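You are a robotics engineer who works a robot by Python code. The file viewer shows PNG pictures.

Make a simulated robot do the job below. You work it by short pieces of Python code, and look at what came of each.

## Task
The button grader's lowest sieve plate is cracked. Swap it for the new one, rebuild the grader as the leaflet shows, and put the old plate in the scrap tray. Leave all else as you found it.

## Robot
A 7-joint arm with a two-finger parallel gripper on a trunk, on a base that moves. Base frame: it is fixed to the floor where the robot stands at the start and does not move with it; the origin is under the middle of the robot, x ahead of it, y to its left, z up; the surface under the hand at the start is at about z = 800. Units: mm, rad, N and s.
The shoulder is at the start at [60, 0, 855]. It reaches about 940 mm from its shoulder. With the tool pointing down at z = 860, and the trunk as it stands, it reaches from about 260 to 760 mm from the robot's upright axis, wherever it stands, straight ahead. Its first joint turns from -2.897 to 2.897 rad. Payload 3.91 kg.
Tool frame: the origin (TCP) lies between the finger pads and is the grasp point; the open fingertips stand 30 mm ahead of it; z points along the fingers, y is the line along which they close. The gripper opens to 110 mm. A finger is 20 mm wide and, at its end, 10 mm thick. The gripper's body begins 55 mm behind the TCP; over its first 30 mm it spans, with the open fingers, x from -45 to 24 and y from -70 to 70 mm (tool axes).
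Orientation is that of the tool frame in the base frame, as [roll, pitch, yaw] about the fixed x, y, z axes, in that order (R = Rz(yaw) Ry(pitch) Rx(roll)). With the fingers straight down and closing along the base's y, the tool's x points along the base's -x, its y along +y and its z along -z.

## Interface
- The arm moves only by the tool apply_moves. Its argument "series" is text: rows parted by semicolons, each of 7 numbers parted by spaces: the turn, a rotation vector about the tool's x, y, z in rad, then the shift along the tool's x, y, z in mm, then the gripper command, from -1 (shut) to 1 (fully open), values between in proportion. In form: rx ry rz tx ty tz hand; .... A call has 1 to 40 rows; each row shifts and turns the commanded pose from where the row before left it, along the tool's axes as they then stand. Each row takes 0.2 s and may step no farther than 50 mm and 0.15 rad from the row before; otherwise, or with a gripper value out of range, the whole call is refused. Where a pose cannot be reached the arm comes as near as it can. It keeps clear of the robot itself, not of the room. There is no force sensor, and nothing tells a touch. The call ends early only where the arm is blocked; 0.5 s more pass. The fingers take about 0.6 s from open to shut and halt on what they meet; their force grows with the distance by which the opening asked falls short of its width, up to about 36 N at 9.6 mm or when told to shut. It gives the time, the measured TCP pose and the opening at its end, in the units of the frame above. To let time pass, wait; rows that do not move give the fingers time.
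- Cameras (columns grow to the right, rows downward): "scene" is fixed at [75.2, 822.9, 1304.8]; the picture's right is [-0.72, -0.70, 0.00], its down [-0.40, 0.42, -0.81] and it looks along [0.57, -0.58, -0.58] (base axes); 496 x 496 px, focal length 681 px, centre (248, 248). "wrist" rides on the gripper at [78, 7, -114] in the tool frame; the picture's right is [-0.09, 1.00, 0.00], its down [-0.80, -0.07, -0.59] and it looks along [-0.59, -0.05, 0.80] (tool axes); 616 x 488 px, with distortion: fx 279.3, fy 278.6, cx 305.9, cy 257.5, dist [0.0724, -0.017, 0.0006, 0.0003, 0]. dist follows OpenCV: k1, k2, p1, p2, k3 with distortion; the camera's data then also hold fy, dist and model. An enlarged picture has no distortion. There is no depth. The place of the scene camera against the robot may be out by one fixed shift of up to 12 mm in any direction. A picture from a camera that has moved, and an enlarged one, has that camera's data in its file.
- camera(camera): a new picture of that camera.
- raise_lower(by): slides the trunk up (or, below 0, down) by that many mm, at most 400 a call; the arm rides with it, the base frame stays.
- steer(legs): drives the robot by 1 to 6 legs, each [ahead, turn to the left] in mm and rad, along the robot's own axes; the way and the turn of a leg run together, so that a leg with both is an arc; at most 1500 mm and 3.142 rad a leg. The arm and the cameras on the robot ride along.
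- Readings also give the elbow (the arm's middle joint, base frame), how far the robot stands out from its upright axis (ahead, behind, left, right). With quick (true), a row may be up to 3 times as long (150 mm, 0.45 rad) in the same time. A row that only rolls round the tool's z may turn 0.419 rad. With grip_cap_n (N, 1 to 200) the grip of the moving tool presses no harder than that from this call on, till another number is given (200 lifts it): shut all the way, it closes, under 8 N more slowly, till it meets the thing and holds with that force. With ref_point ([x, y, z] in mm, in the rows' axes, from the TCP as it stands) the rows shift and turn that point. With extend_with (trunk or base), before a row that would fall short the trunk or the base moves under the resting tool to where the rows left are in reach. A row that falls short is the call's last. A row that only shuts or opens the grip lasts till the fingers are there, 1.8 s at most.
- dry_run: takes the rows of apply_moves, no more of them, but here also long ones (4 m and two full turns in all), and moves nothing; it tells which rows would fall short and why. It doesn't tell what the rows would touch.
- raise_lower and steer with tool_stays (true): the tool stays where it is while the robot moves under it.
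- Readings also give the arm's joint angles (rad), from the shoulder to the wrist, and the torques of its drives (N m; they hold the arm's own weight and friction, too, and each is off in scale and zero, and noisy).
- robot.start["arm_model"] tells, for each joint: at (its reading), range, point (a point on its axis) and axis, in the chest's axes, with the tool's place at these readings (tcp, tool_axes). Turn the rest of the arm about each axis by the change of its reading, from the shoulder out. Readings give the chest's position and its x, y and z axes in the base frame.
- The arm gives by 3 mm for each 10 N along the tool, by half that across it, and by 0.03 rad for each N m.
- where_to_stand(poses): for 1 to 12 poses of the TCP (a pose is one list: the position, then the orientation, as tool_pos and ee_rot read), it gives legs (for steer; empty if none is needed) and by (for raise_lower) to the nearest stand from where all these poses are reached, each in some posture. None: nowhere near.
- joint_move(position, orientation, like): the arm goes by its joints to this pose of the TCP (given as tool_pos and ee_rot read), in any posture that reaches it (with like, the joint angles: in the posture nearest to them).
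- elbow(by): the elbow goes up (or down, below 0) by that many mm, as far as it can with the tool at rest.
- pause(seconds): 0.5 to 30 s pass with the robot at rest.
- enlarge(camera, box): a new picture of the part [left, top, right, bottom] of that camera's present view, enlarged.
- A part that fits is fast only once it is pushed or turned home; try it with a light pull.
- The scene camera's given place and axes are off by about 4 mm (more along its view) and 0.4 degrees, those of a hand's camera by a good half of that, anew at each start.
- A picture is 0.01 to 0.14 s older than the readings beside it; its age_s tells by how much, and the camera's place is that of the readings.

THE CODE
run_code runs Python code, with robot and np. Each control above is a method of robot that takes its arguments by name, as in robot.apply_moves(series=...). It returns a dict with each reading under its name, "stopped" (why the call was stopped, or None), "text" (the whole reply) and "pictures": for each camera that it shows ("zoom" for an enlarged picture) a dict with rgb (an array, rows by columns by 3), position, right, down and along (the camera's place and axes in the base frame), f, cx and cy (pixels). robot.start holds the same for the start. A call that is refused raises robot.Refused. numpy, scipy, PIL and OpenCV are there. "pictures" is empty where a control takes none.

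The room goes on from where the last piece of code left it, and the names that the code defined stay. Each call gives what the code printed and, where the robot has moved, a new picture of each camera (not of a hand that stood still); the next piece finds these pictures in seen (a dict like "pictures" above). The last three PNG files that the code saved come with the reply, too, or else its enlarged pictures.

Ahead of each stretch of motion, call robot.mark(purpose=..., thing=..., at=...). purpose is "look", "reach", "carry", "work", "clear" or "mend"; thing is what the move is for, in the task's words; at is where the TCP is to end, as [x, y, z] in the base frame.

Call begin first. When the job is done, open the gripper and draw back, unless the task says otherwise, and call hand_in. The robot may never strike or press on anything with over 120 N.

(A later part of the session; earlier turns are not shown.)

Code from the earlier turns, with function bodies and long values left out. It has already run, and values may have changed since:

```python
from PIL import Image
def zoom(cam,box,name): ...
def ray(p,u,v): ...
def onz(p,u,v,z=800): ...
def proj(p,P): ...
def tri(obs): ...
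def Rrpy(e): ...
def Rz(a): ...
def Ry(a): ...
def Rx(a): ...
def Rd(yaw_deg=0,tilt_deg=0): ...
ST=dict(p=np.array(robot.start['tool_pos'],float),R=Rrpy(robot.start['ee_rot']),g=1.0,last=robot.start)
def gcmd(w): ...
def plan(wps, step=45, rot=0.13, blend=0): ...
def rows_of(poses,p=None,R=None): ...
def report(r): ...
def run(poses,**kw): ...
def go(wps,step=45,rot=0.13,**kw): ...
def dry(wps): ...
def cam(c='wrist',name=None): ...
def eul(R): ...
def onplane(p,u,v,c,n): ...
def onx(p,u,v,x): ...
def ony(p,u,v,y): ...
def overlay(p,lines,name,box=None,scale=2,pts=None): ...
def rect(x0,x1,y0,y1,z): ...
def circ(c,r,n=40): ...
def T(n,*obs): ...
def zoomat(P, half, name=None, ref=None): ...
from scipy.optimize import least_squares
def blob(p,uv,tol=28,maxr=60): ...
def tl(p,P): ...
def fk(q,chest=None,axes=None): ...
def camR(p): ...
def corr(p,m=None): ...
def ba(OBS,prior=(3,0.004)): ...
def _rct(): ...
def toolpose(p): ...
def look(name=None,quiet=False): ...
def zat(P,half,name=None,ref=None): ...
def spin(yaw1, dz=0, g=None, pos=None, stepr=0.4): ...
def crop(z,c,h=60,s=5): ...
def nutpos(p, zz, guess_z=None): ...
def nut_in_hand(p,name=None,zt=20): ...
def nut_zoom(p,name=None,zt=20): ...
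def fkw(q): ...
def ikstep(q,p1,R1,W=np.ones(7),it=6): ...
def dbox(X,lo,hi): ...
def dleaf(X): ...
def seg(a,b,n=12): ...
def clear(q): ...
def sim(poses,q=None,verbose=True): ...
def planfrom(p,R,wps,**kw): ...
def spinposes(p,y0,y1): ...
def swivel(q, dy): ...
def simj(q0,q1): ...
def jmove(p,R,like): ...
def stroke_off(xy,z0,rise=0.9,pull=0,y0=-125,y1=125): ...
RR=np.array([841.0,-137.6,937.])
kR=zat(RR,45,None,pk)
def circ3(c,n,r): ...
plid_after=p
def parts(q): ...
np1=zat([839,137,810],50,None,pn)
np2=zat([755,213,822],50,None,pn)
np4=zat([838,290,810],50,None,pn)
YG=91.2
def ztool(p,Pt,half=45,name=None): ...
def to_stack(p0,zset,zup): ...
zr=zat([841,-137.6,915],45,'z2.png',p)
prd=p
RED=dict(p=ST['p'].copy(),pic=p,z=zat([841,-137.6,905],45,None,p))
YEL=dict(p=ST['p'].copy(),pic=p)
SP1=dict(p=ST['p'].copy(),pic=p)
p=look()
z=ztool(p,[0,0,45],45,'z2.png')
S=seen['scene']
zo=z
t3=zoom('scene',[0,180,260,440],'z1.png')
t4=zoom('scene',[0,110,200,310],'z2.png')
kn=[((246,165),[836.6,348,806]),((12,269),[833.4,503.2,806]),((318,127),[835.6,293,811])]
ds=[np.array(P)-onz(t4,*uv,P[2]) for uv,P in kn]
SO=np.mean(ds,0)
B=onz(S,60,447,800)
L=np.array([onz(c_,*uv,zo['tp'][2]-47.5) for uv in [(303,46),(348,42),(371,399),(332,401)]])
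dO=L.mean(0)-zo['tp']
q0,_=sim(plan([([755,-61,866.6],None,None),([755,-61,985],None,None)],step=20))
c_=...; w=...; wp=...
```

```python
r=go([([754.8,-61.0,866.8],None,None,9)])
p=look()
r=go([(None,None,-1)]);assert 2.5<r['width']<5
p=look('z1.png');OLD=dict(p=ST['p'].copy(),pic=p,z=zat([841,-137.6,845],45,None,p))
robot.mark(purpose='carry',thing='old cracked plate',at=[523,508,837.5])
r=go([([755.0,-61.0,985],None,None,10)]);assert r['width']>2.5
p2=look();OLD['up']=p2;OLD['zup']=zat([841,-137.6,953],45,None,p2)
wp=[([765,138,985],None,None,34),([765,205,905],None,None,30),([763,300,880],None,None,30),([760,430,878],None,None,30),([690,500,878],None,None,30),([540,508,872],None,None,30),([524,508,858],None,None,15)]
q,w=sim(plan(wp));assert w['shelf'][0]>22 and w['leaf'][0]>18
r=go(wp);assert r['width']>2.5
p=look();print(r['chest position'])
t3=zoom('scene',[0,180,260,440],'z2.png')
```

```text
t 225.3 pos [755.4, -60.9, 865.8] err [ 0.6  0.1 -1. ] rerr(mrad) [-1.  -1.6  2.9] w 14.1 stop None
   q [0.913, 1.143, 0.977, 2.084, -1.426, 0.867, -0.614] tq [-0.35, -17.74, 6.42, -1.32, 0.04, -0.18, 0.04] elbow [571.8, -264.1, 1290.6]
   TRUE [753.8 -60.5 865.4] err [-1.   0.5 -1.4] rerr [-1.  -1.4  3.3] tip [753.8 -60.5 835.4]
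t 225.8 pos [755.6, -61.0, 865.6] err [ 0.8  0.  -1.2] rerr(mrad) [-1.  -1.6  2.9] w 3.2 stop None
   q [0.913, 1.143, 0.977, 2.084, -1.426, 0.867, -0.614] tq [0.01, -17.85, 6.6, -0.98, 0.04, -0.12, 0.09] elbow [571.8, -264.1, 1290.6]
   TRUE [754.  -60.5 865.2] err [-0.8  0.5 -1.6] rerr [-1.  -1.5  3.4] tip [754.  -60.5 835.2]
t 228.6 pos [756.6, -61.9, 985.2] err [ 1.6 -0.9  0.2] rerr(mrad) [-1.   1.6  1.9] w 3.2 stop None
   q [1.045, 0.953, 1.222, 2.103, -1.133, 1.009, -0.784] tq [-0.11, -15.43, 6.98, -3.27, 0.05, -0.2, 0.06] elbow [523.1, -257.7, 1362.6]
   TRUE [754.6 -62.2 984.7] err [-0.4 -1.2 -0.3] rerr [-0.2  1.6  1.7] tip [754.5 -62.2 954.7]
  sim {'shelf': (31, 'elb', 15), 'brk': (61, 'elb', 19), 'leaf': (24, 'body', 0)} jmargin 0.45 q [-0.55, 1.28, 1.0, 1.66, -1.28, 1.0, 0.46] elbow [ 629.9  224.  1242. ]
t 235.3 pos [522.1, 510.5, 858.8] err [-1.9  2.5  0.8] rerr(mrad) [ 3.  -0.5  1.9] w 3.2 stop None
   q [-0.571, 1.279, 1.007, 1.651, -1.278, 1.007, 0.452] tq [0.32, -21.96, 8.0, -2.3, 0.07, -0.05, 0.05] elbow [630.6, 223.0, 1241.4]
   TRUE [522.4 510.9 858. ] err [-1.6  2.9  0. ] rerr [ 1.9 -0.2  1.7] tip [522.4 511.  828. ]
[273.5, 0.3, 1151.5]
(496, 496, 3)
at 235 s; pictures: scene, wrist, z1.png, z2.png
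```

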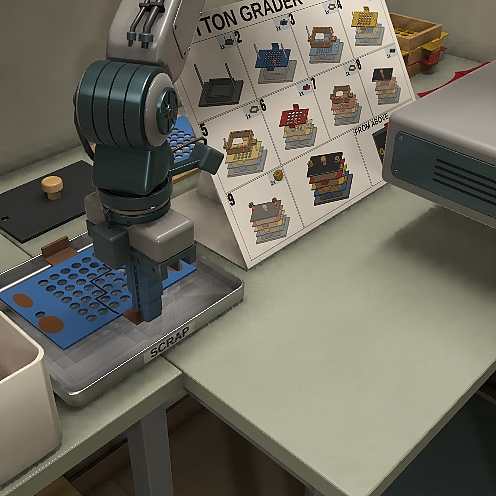

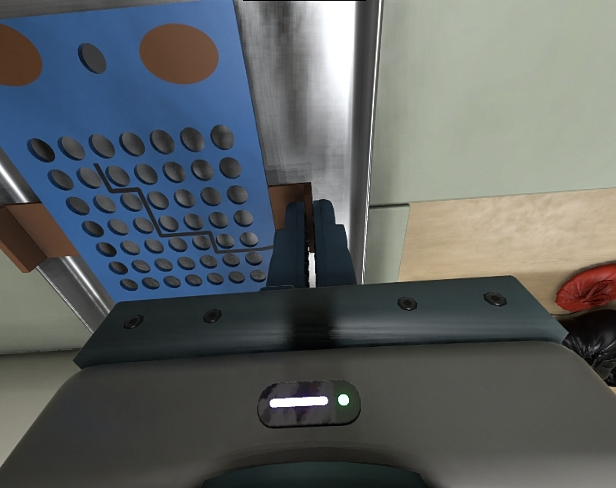

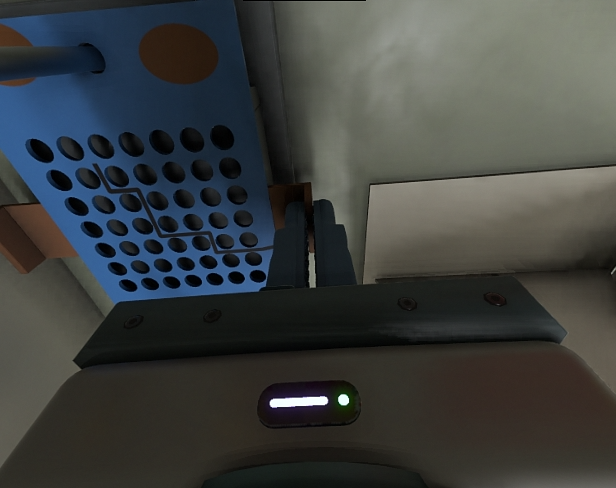

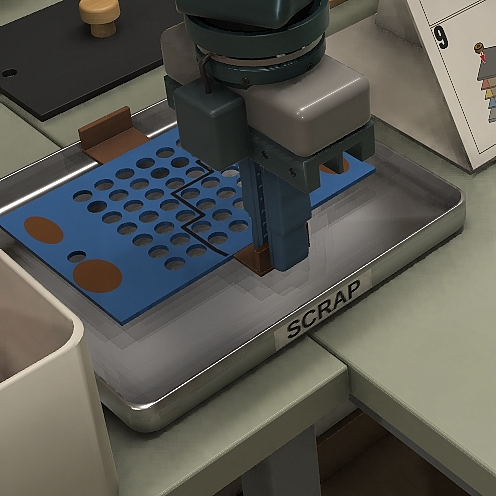

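```python
print('near rim',onz(corr(p),370,150,820),'far rim',onz(corr(p),75,290,820),onz(corr(p),40,268,820))
r=go([([519,507,845],None,None,8),([519,507,837.2],None,None,4)])
p=look()
robot.mark(purpose='clear',thing='old cracked plate',at=[519,507,880])
r=go([(None,None,gcmd(13))])
r=go([([520,507,878],None,None,20)])
p=look()
t3=zoom('scene',[0,180,260,440],'z2.png')
NPc=[onz(corr(np2),*uv,824) for uv in [(334,100),(366,99),(331,402),(303,404)]];print(np.array(NPc),np.mean(NPc,0))
print('holes',onz(corr(np1),317,138,810.5),onz(corr(np4),329,270,810.5))
wp=[([690,500,880],None,None),([760,430,880],None,None),([758,260,878],None,gcmd(14)),([754,215,870],None,None),([754,215,842],None,None)]
q,w=sim(plan(wp,step=25))
```

```text
near rim [489.2 478.6 820. ] far rim [693.7 564.9 820. ] [704.8 543.8 820. ]
t 236.3 pos [519.7, 508.1, 838.5] err [0.7 1.1 1.3] rerr(mrad) [-0.9 -3.6 -1.1] w 3.2 stop None
   q [-0.59, 1.304, 0.974, 1.649, -1.306, 0.976, 0.475] tq [0.45, -20.75, 7.21, -1.32, 0.07, -0.28, 0.05] elbow [625.8, 230.8, 1230.0]
   TRUE [517.6 508.1 838.3] err [-1.4  1.1  1.1] rerr [ 0.8 -2.4  0.7] tip [517.7 508.1 808.3]
t 236.8 pos [520.6, 509.1, 836.5] err [ 1.6  2.1 -0.7] rerr(mrad) [-1.  -1.6  0.9] w 13.3 stop None
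   q [-0.59, 1.306, 0.972, 1.646, -1.304, 0.976, 0.473] tq [-0.21, -21.32, 6.99, -1.52, 0.0, -0.22, 0.12] elbow [630.2, 232.2, 1229.5]
t 238.0 pos [518.4, 507.2, 876.7] err [-1.6  0.2 -1.3] rerr(mrad) [-1.  -1.6  0.9] w 13.3 stop None
   q [-0.559, 1.253, 1.028, 1.677, -1.265, 1.025, 0.461] tq [-0.54, -20.91, 7.5, -2.07, 0.11, -0.1, 0.11] elbow [626.0, 218.4, 1254.8]
   TRUE [517.7 506.4 877.7] err [-2.3 -0.6 -0.3] rerr [ 0.9 -1.4  2.2] tip [517.7 506.5 847.7]
(496, 496, 3)
[[755.4 196.6 824. ]
 [751.8 196.8 824. ]
 [750.7 232.  824. ]
 [754.2 232.  824. ]] [753.  214.4 824. ]
holes [838.9 138.4 810.5] [835.1 294.  810.5]
  sim {'shelf': (30, 'elb', 13), 'brk': (60, 'elb', 9), 'leaf': (21, 'wrist', 20)} jmargin 0.64 q [0.24, 1.21, 0.93, 1.91, -1.38, 0.87, -0.11] elbow [ 693.6  -53.4 1266.7]
at 238 s; pictures: scene, wrist, z2.png
```

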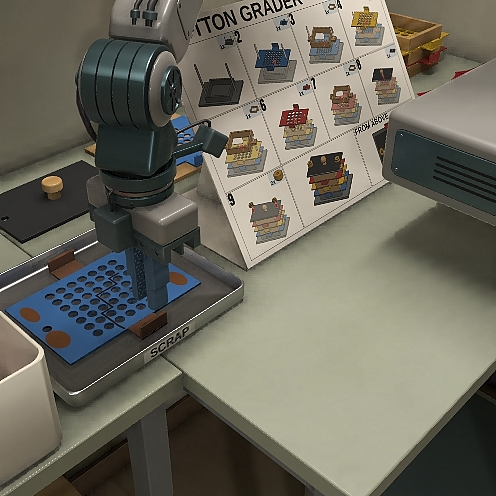

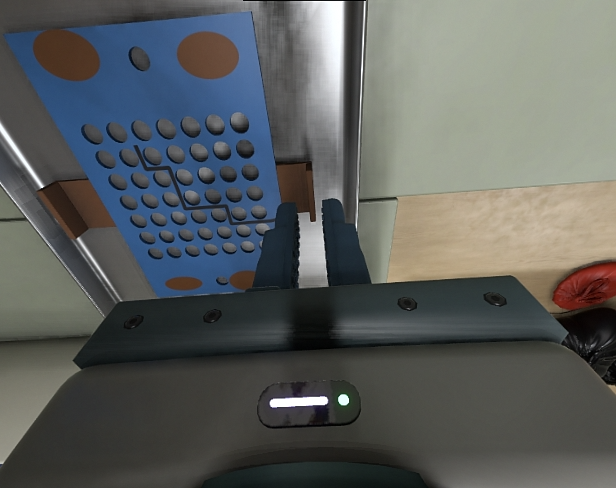

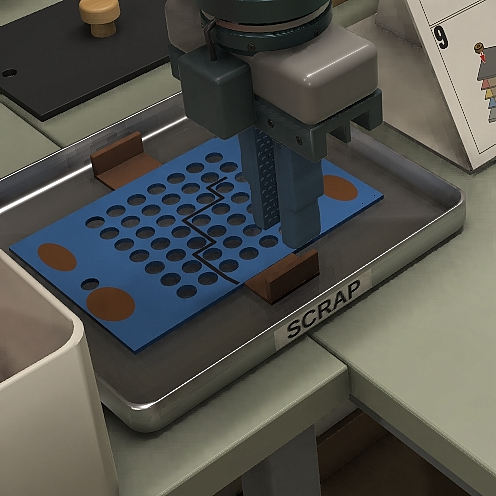

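```python
robot.mark(purpose='reach',thing='new sieve plate',at=[754,214.5,841])
wp=[([690,500,880],None,None,40),([760,430,880],None,None,40),([758,250,878],None,gcmd(14),36),([755,214.8,870],Rd(91.4),None,12)]
r=go(wp);p=look();z=ztool(p,[0,0,45],45,'z2.png');print(r['chest position'])
Image.fromarray((0.5*p['rgb']+0.5*prd['rgb']).astype(np.uint8)).resize((1232,976),Image.BICUBIC).save('z1.png')
```

```text
t 242.1 pos [755.8, 216.0, 870.4] err [0.8 1.2 0.4] rerr(mrad) [-0.9 -3.6 -2.6] w 13.3 stop None
   q [0.25, 1.168, 0.984, 1.925, -1.33, 0.909, -0.129] tq [-0.23, -18.82, 6.83, -1.88, 0.11, -0.07, 0.07] elbow [687.9, -59.0, 1283.8]
   TRUE [753.9 215.7 871.7] err [-1.1  0.9  1.7] rerr [ 1.3 -2.5 -2. ] tip [754.  215.7 841.7]
[272.4, -0.6, 1152.7]
at 242 s; pictures: scene, wrist, z2.png, z1.png
```

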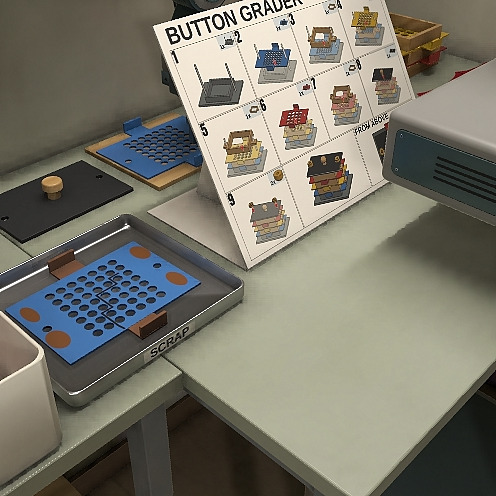

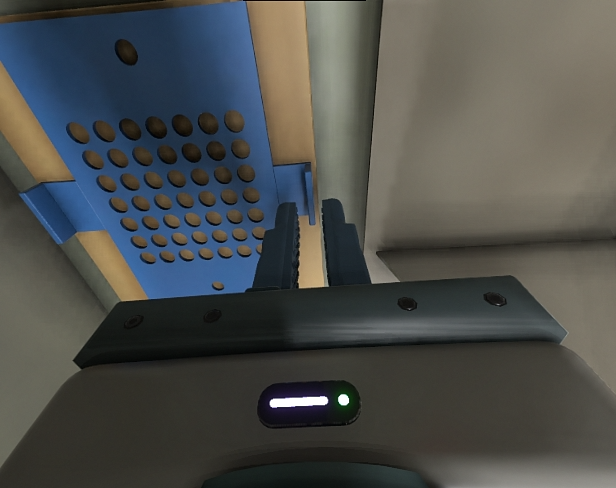

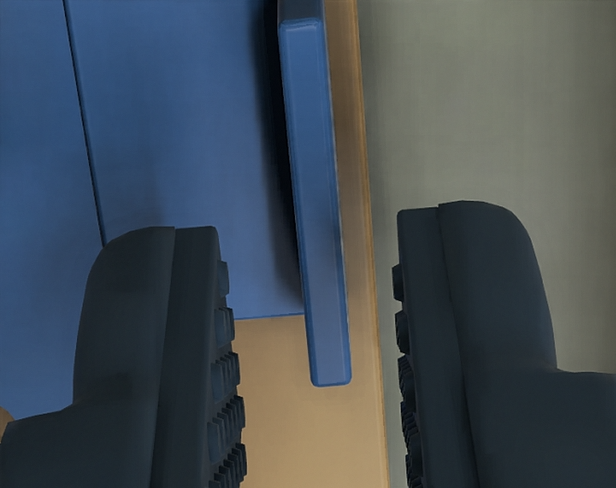

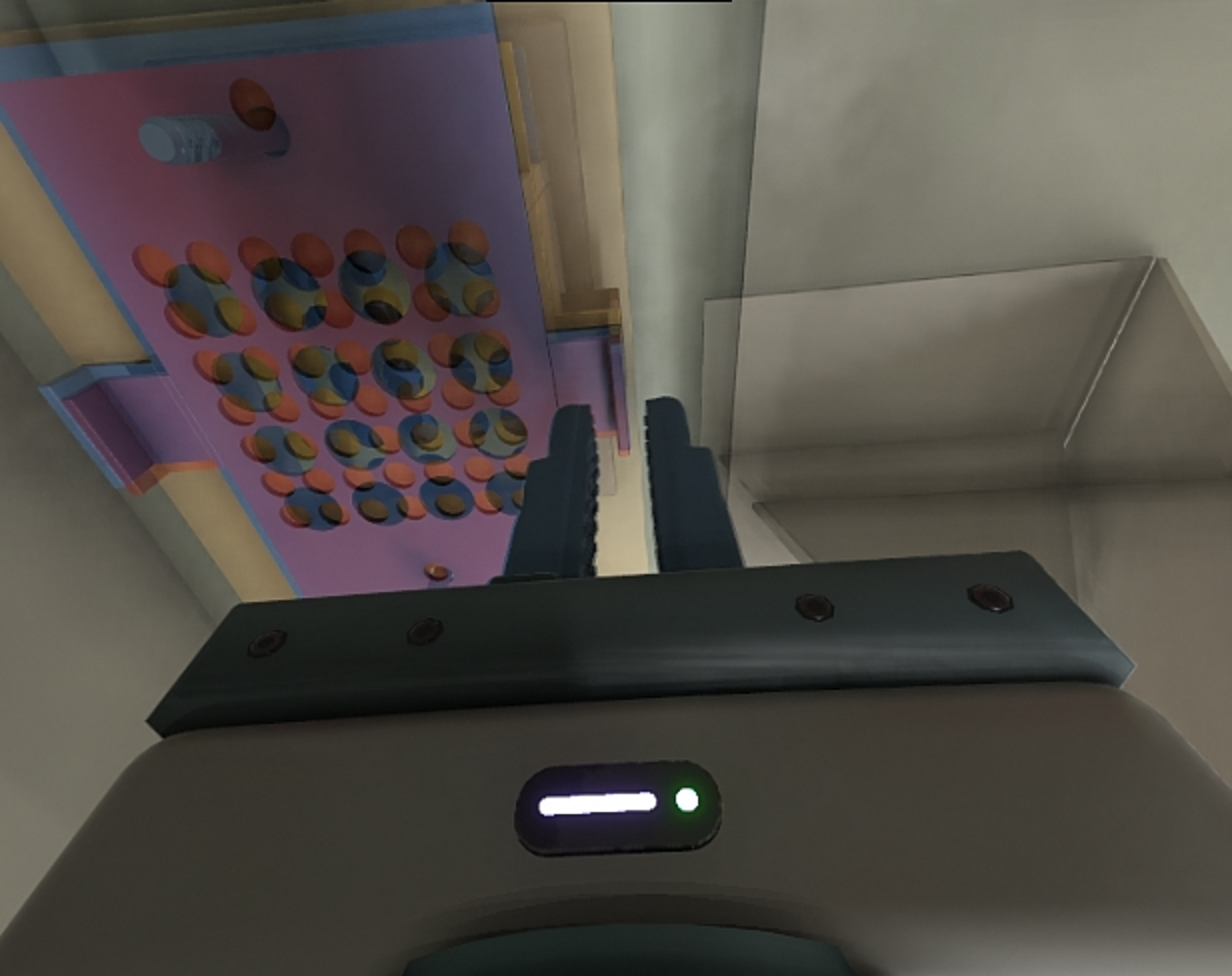

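```python
pn2=p;zl=z
zR_=ztool(p,[77.6,-84,61],40);zL_=ztool(p,[-77.6,-84,61],40);zF_=ztool(p,[0,-167,55],45)
Image.fromarray(np.hstack([zR_['rgb'],zL_['rgb'],zF_['rgb']])).save('z1.png')
```

```text
at 242 s; pictures: z1.png
```

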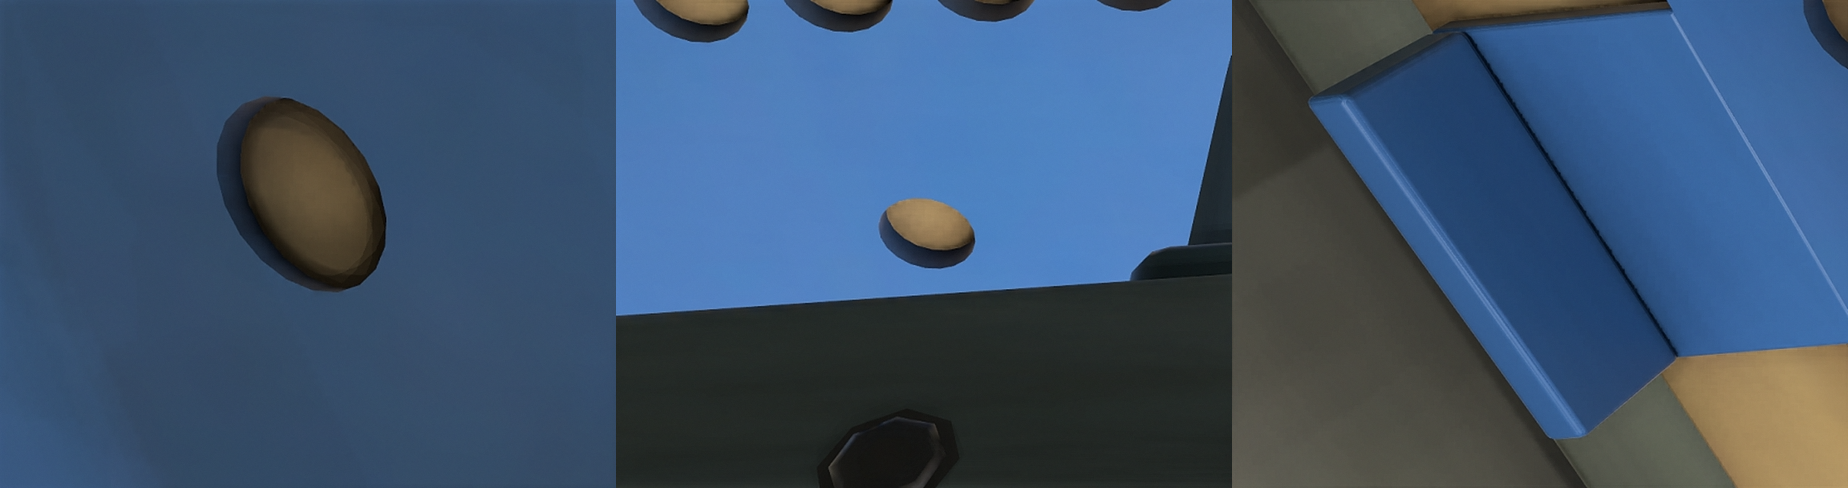

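```python
def tray_(p,u,v):
    o,d=ray(corr(p),u,v);return p['tR'].T@(o-p['tp']),p['tR'].T@d
def ontz(p,u,v,zt):
    o,d=tray_(p,u,v);return o+d*(zt-o[2])/d[2]
for zt in (59,61,63):
    A=ontz(zR_,301.5,194.5,zt);B=ontz(zL_,311,233,zt)
    lip=np.mean([ontz(zl,*uv,zt-14) for uv in [(279,23),(324,19),(352,384),(311,386)]],0)
    far=np.mean([ontz(zF_,*uv,zt-14) for uv in [(77,100),(112,96),(351,436),(319,438)]],0)
    print(zt,A,B,'span',round(np.linalg.norm(A-B),2),'yaw',round(np.degrees(np.arctan2(A[1]-B[1],A[0]-B[0])),2),'lip',lip,'far',far,'lip span',round(np.linalg.norm(lip-far),2))
for n,D in (('OLD',OLD),('YEL',YEL),('RED',RED)):
    pass
Image.fromarray(np.hstack([OLD['zup']['rgb'],YEL['zup']['rgb'],RED['zup']['rgb']])).save('z1.png')
```

```text
59 [ 80.2 -82.5  59. ] [-74.1 -82.4  59. ] span 154.25 yaw -0.03 lip [ 3.1  0.6 45. ] far [   2.7 -166.2   45. ] lip span 166.79
61 [ 80.2 -83.5  61. ] [-75.8 -83.4  61. ] span 156.04 yaw -0.03 lip [ 2.1  0.6 47. ] far [   1.7 -168.3   47. ] lip span 168.9
63 [ 80.3 -84.5  63. ] [-77.6 -84.5  63. ] span 157.83 yaw -0.03 lip [ 1.2  0.5 49. ] far [   0.8 -170.5   49. ] lip span 171.0
at 242 s; pictures: z1.png
```

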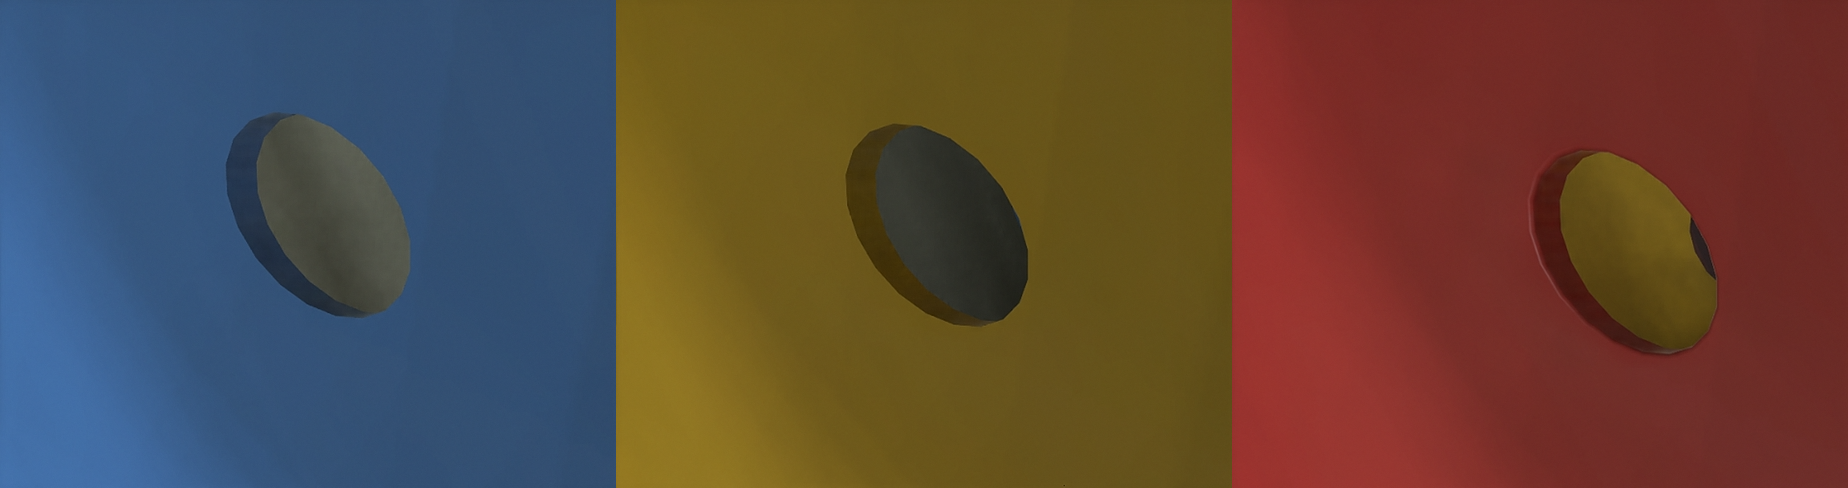

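```python
r=go([([754.4,212.6,841.0],None,None,8)])
p=look();za=ztool(p,[0,0,20],45)
r=go([(None,None,-1)]);assert 2.5<r['width']<5
p=look();NEW=dict(pic=p)
robot.mark(purpose='carry',thing='new sieve plate',at=[755,-61,866])
wp=[([756,212.6,862],None,None,8),([764,200,915],None,None,25),([765,150,982],None,None,25),([764,120,987],None,None,25),([757,-35,987],Rd(YG),None,32),([755.3,-60.8,984],Rd(YG),None,10)]
q,w=sim(plan(wp));assert w['shelf'][0]>22 and w['leaf'][0]>15
r=go(wp[:1]);assert r['width']>2.5
p2=look()
Image.fromarray((0.5*p2['rgb']+0.5*OLD['up']['rgb']).astype(np.uint8)).resize((1232,976),Image.BICUBIC).save('z1.png')
```

```text
t 243.3 pos [754.1, 213.2, 842.6] err [-0.3  0.6  1.6] rerr(mrad) [-1.  -1.6 -2.6] w 13.3 stop None
   q [0.227, 1.208, 0.93, 1.913, -1.382, 0.867, -0.103] tq [0.45, -19.65, 6.57, -1.03, 0.02, -0.22, 0.1] elbow [692.7, -55.2, 1269.2]
   TRUE [753.  213.7 842.2] err [-1.4  1.1  1.2] rerr [ 1.1 -2.5 -2.2] tip [753.1 213.8 812.2]
t 244.3 pos [754.0, 213.0, 843.0] err [-0.4  0.4  2. ] rerr(mrad) [-1.  -1.6 -2.6] w 3.4 stop None
   q [0.227, 1.208, 0.93, 1.913, -1.379, 0.869, -0.105] tq [-0.34, -19.25, 6.78, -1.33, 0.03, -0.12, 0.12] elbow [692.7, -55.2, 1269.2]
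   TRUE [753.1 213.5 842.6] err [-1.3  0.9  1.6] rerr [ 0.9 -1.6 -2.3] tip [753.1 213.6 812.6]
  sim {'shelf': (49, 'fore', 9), 'leaf': (23, 'wrist', 1)} jmargin 0.46 q [1.05, 0.94, 1.21, 2.1, -1.12, 0.99, -0.79] elbow [ 520.9 -254.1 1366.8]
t 245.4 pos [757.7, 213.4, 863.2] err [1.7 0.8 1.2] rerr(mrad) [-0.   1.6 -1.6] w 3.5 stop None
   q [0.251, 1.185, 0.974, 1.918, -1.344, 0.904, -0.133] tq [0.18, -20.05, 7.58, -1.67, 0.05, -0.1, 0.06] elbow [688.8, -61.2, 1276.9]
   TRUE [754.4 212.8 862.9] err [-1.6  0.2  0.9] rerr [ 0.2  2.2 -1.6] tip [754.3 212.9 832.9]
at 245 s; pictures: scene, wrist, z1.png
```

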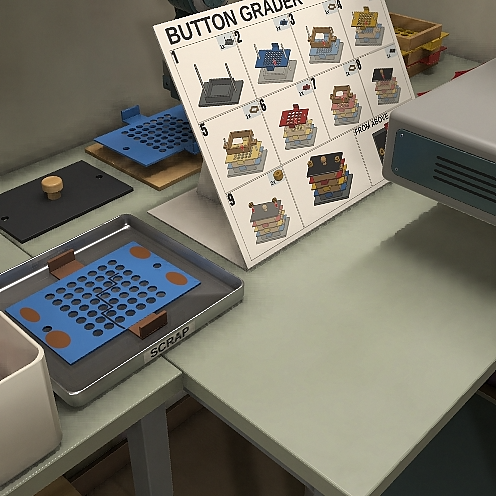

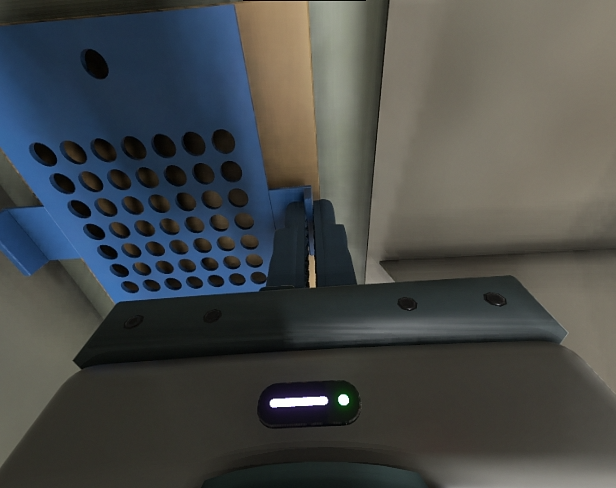

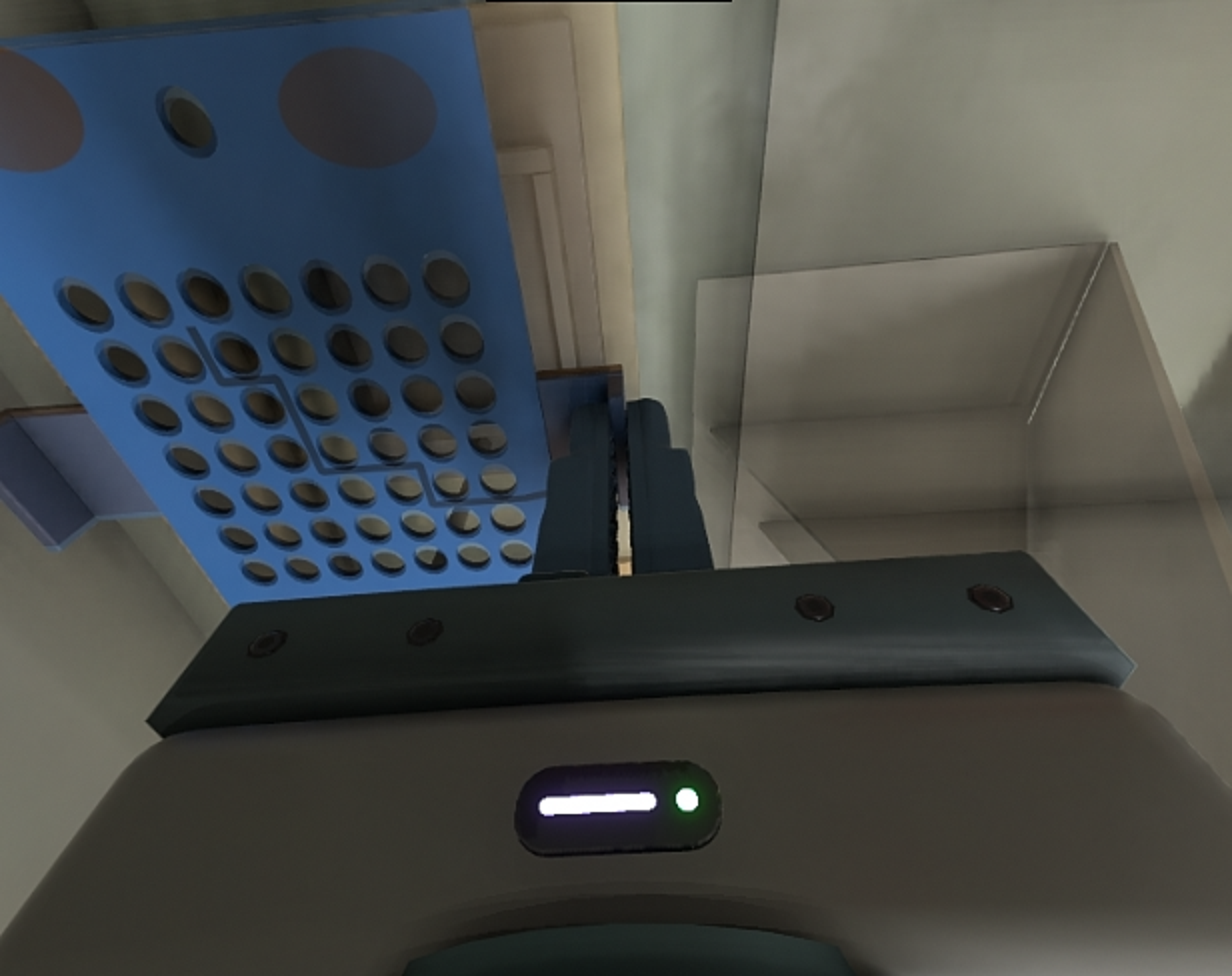

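```python
zh=ztool(p2,[77.6,-84,31.5],40,'z2.png');NEW['zh']=zh
for n,D,uv in (('OLD',OLD,(318,215.5)),('YEL',YEL,(321,225.5)),('RED',RED,(391,252))):
    print(n,ontz(D['zup'],*uv,31.3),'pick',D['p'],D['pic']['tp'])
wp=[([764,200,915],None,None,25),([765,150,982],None,None,25),([764,120,987],None,None,25),([757,-35,987],Rd(YG),None,32),([755.5,-61.5,984],Rd(YG),None,10),([755.5,-61.5,976.5],Rd(YG),None,4)]
r=go(wp);assert r['width']>2.5
p=look();zh2=ztool(p,[77.6,-84,31.5],40,'z1.png')
```

```text
OLD [ 78.7 -83.2  31.3] pick [754.8 -61.  866.8] [754.  -60.5 865.2]
YEL [ 78.2 -82.5  31.3] pick [757.  -62.2 894.6] [755.8 -61.6 894.6]
RED [ 78.6 -83.4  31.3] pick [755.5 -60.6 923. ] [753.5 -60.2 922. ]
t 249.6 pos [753.8, -61.1, 977.4] err [-1.7  0.4  0.9] rerr(mrad) [-0.   1.6  1.9] w 3.5 stop None
   q [1.038, 0.955, 1.204, 2.11, -1.145, 0.991, -0.775] tq [-0.42, -15.9, 6.86, -3.19, -0.07, -0.25, 0.13] elbow [523.5, -256.6, 1365.1]
   TRUE [753.8 -61.6 978.2] err [-1.7 -0.1  1.7] rerr [1.3 3.1 1.5] tip [753.7 -61.6 948.2]
at 250 s; pictures: scene, wrist, z2.png, z1.png
```

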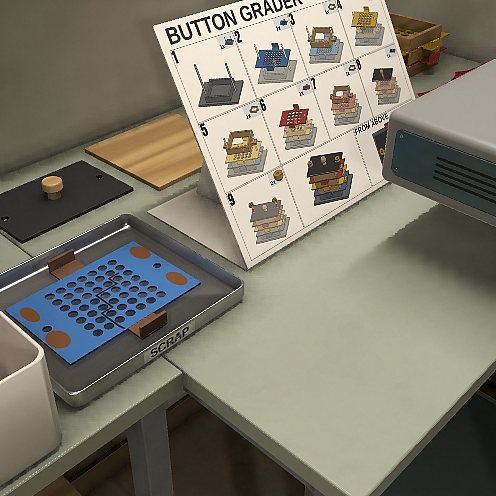

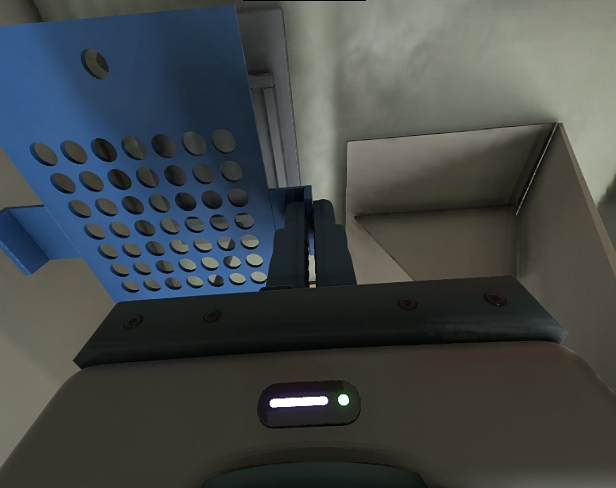

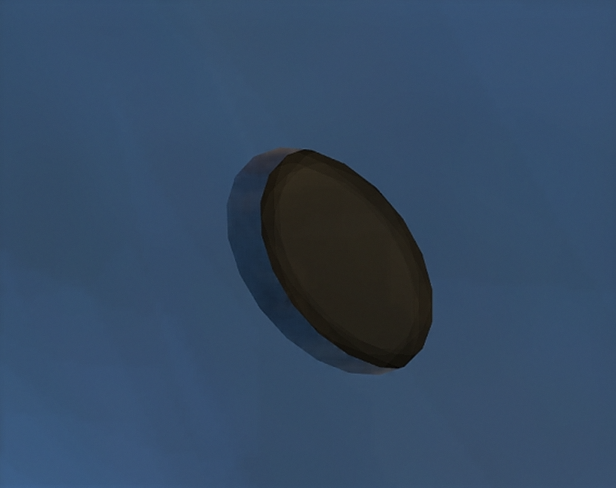

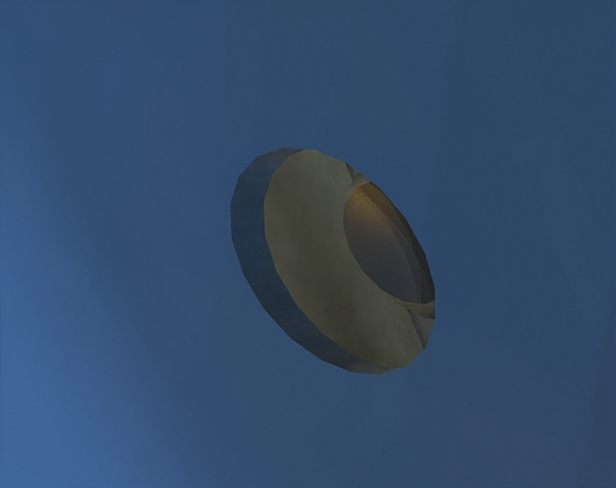

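```python
def fitcirc(z,uvs,zt,r=None):
    P=np.array([ontz(z,u,v,zt)[:2] for u,v in uvs])
    if r is None:
        A=np.c_[2*P,np.ones(len(P))];s=np.linalg.lstsq(A,(P**2).sum(1),rcond=None)[0];return s[:2],float(np.sqrt(s[2]+s[:2]@s[:2]))
    c0=fitcirc(z,uvs,zt)[0];s=least_squares(lambda c:np.linalg.norm(P-c,axis=1)-r,c0);return s.x,float(np.abs(s.fun).max())
print('rod disc r',fitcirc(zr,[(100,255),(135,218),(213,300),(180,341),(190,245),(120,305)],zr['tp'][2]-936), fitcirc(kR,[(287,245),(328,199),(368,248),(327,299)],kR['tp'][2]-937))
hole=[(231,215),(290,148),(375,374),(435,300),(262,308),(385,197)]
rod=[(344,215),(352,190),(350,248),(372,281),(398,298),(425,303)]
ch,rh=fitcirc(zh2,hole,32.2);print('hole',ch,rh)
for zt in (40,41,42):
    cr=fitcirc(zh2,rod,zt,2.9);print(zt,cr,fitcirc(zh2,rod,zt),'rod-hole (tool)',cr[0]-ch)
print('expected',zh2['tR'].T@(RR-zh2['tp']))
```

```text
rod disc r (array([ 75.1, -83.2]), 2.965860283158862) (array([75.3, -1.8]), 2.9585417264519482)
hole [ 76.7 -83.6] 5.125290872308914
40 (array([ 77.4, -84.1]), 0.04534860876068869) (array([ 77.4, -84.1]), 2.931805303073108) rod-hole (tool) [ 0.6 -0.5]
41 (array([ 77.3, -84.7]), 0.05906222861720867) (array([ 77.4, -84.7]), 2.9509069351226436) rod-hole (tool) [ 0.6 -1.1]
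42 (array([ 77.3, -85.3]), 0.07298355047279337) (array([ 77.4, -85.3]), 2.970008567174589) rod-hole (tool) [ 0.6 -1.7]
expected [ 78.  -85.6  40.8]
at 250 s; pictures: none, as the robot has not moved
```

```python
r=go([([756.8,-62.1,973.0],None,None,2)])
p=look();za=ztool(p,[77.6,-84,31.5],40)
hole2=fitcirc(za,hole,32.2)
Image.fromarray(za['rgb']).save('z1.png')
```

```text
t 250.5 pos [755.5, -63.2, 972.6] err [-1.3 -1.1 -0.4] rerr(mrad) [-0.   0.6  1.9] w 3.5 stop None
   q [1.03, 0.963, 1.192, 2.105, -1.155, 0.986, -0.775] tq [0.27, -16.59, 7.05, -2.53, -0.03, -0.3, 0.11] elbow [522.4, -257.0, 1356.0]
   TRUE [755.9 -62.1 973.5] err [-0.9  0.   0.5] rerr [-0.2 -0.2  2.6] tip [755.9 -62.1 943.5]
at 251 s; pictures: scene, wrist, z1.png
```

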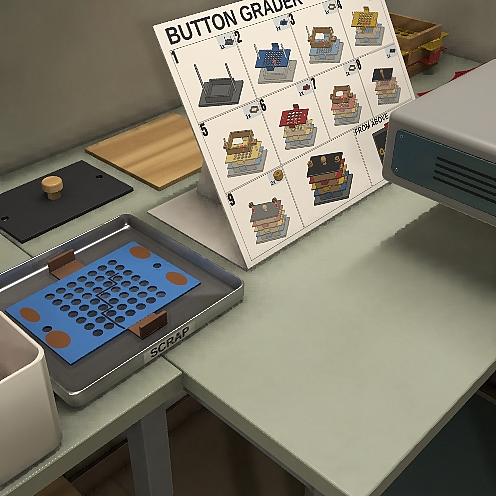

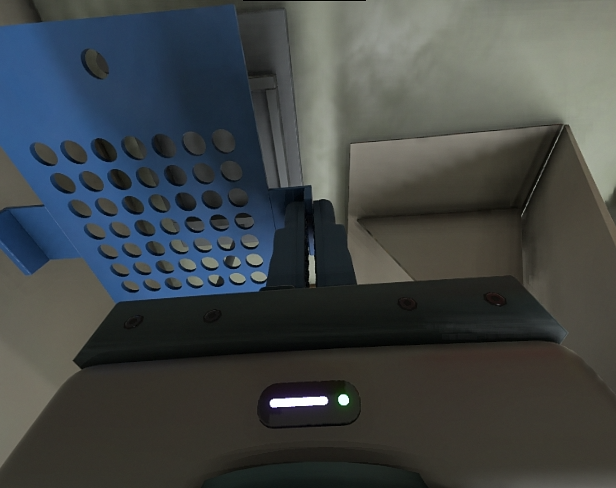

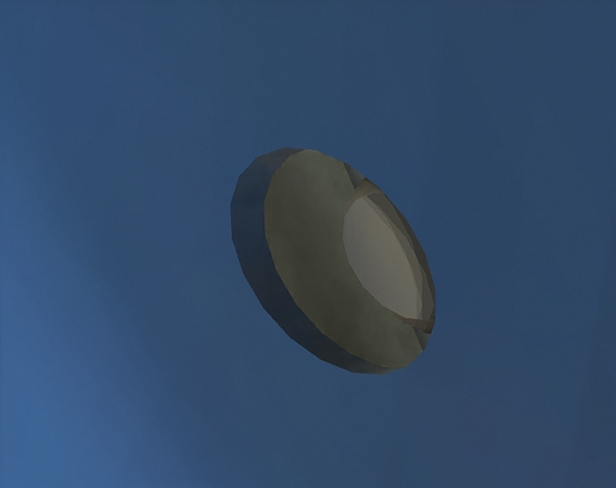

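```python
rod=[(343,232),(350,205),(362,195),(350,262),(372,297),(400,316)]
for zt in (35.5,36.5,37.5):
    cr=fitcirc(za,rod,zt,2.96);print(zt,cr,fitcirc(za,rod,zt),'rod-hole (tool)',cr[0]-ch)
print('expected',za['tR'].T@(RR-za['tp']))
```

```text
35.5 (array([ 76.7, -81.7]), 0.05389498923576275) (array([ 76.7, -81.6]), 3.0453576726528304) rod-hole (tool) [-0.   1.9]
36.5 (array([ 76.7, -82.4]), 0.059768832486285284) (array([ 76.7, -82.2]), 3.0657984349427836) rod-hole (tool) [-0.   1.3]
37.5 (array([ 76.7, -83. ]), 0.0656164983353551) (array([ 76.7, -82.8]), 3.0862391972367784) rod-hole (tool) [-0.   0.7]
expected [ 77.5 -83.3  36.5]
at 251 s; pictures: none, as the robot has not moved
```

```python
pref=p
r=go([([756.1,-62.1,963.0],None,None,2.5)])
p=look();za=ztool(p,[77.6,-84,31.5],40,'z1.png')
Image.fromarray((0.5*p['rgb']+0.5*pref['rgb']).astype(np.uint8)).resize((1232,976),Image.BICUBIC).save('z2.png')
```

```text
t 251.8 pos [756.1, -62.1, 965.1] err [0.  0.  2.1] rerr(mrad) [-0.   1.6  1.9] w 3.5 stop None
   q [1.019, 0.974, 1.169, 2.108, -1.175, 0.97, -0.761] tq [-0.4, -16.05, 6.86, -2.48, -0.08, -0.29, 0.12] elbow [527.7, -257.7, 1355.1]
   TRUE [754.3 -61.7 963.2] err [-1.8  0.4  0.2] rerr [-0.   3.   1.3] tip [754.2 -61.7 933.2]
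at 252 s; pictures: scene, wrist, z1.png, z2.png
```

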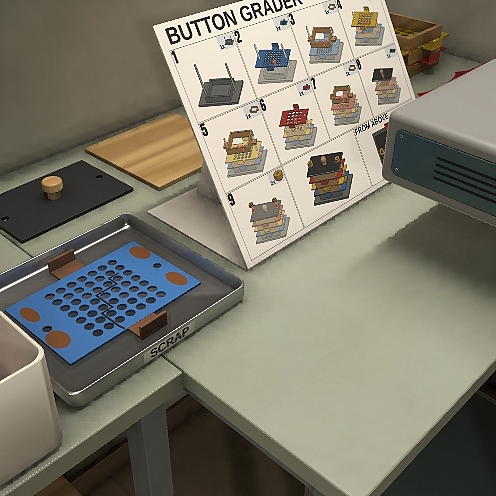

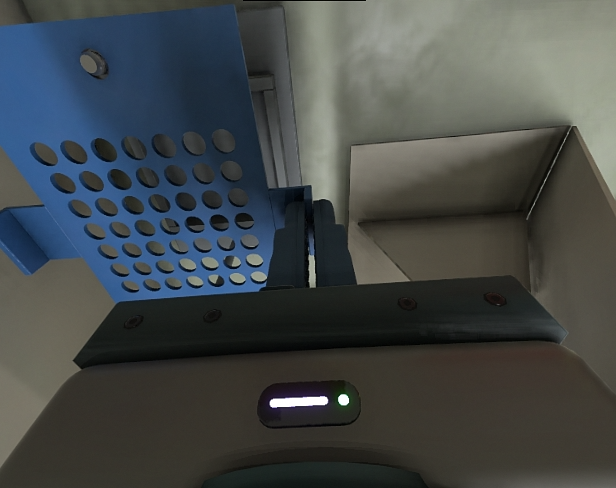

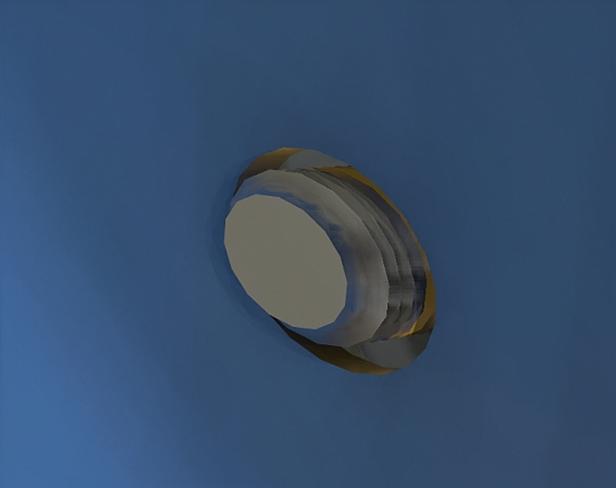

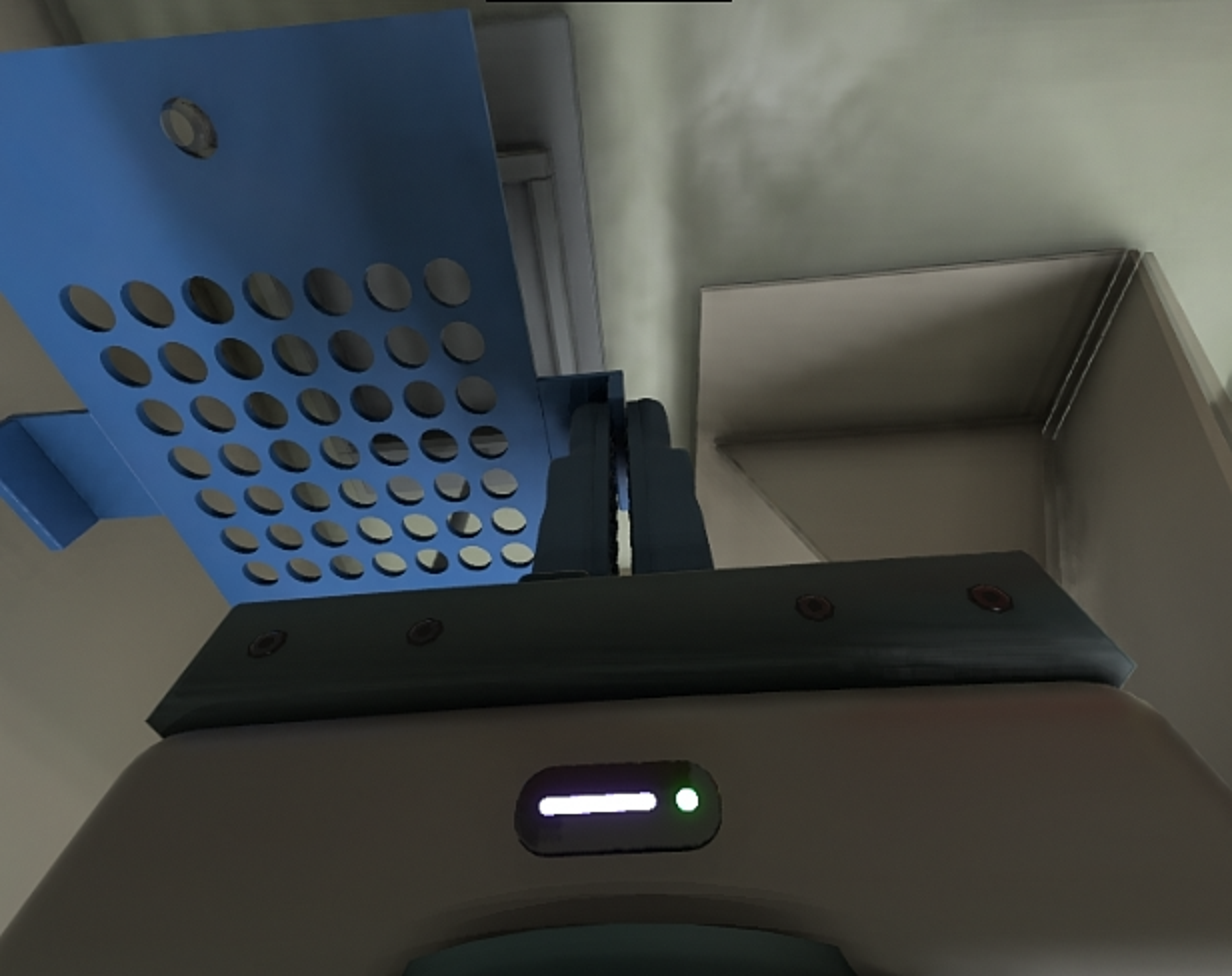

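```python
r=go([([755.4,-62.1,878],None,None,9),([755.3,-62.1,866.3],None,None,4)])
p=look();za=ztool(p,[77.6,-84,31.5],40,'z1.png')
Image.fromarray((0.5*p['rgb']+0.5*OLD['pic']['rgb']).astype(np.uint8)).resize((1232,976),Image.BICUBIC).save('z2.png')
```

```text
t 254.6 pos [756.8, -63.1, 867.4] err [ 1.5 -1.   1.1] rerr(mrad) [-0.   0.6  1.9] w 3.5 stop None
   q [0.915, 1.133, 0.972, 2.082, -1.414, 0.859, -0.627] tq [-0.05, -18.52, 6.73, -0.95, 0.06, -0.23, 0.05] elbow [570.5, -264.4, 1296.6]
   TRUE [754.2 -63.2 867.5] err [-1.1 -1.1  1.2] rerr [-0.1 -0.5  2.3] tip [754.3 -63.2 837.5]
at 255 s; pictures: scene, wrist, z1.png, z2.png
```

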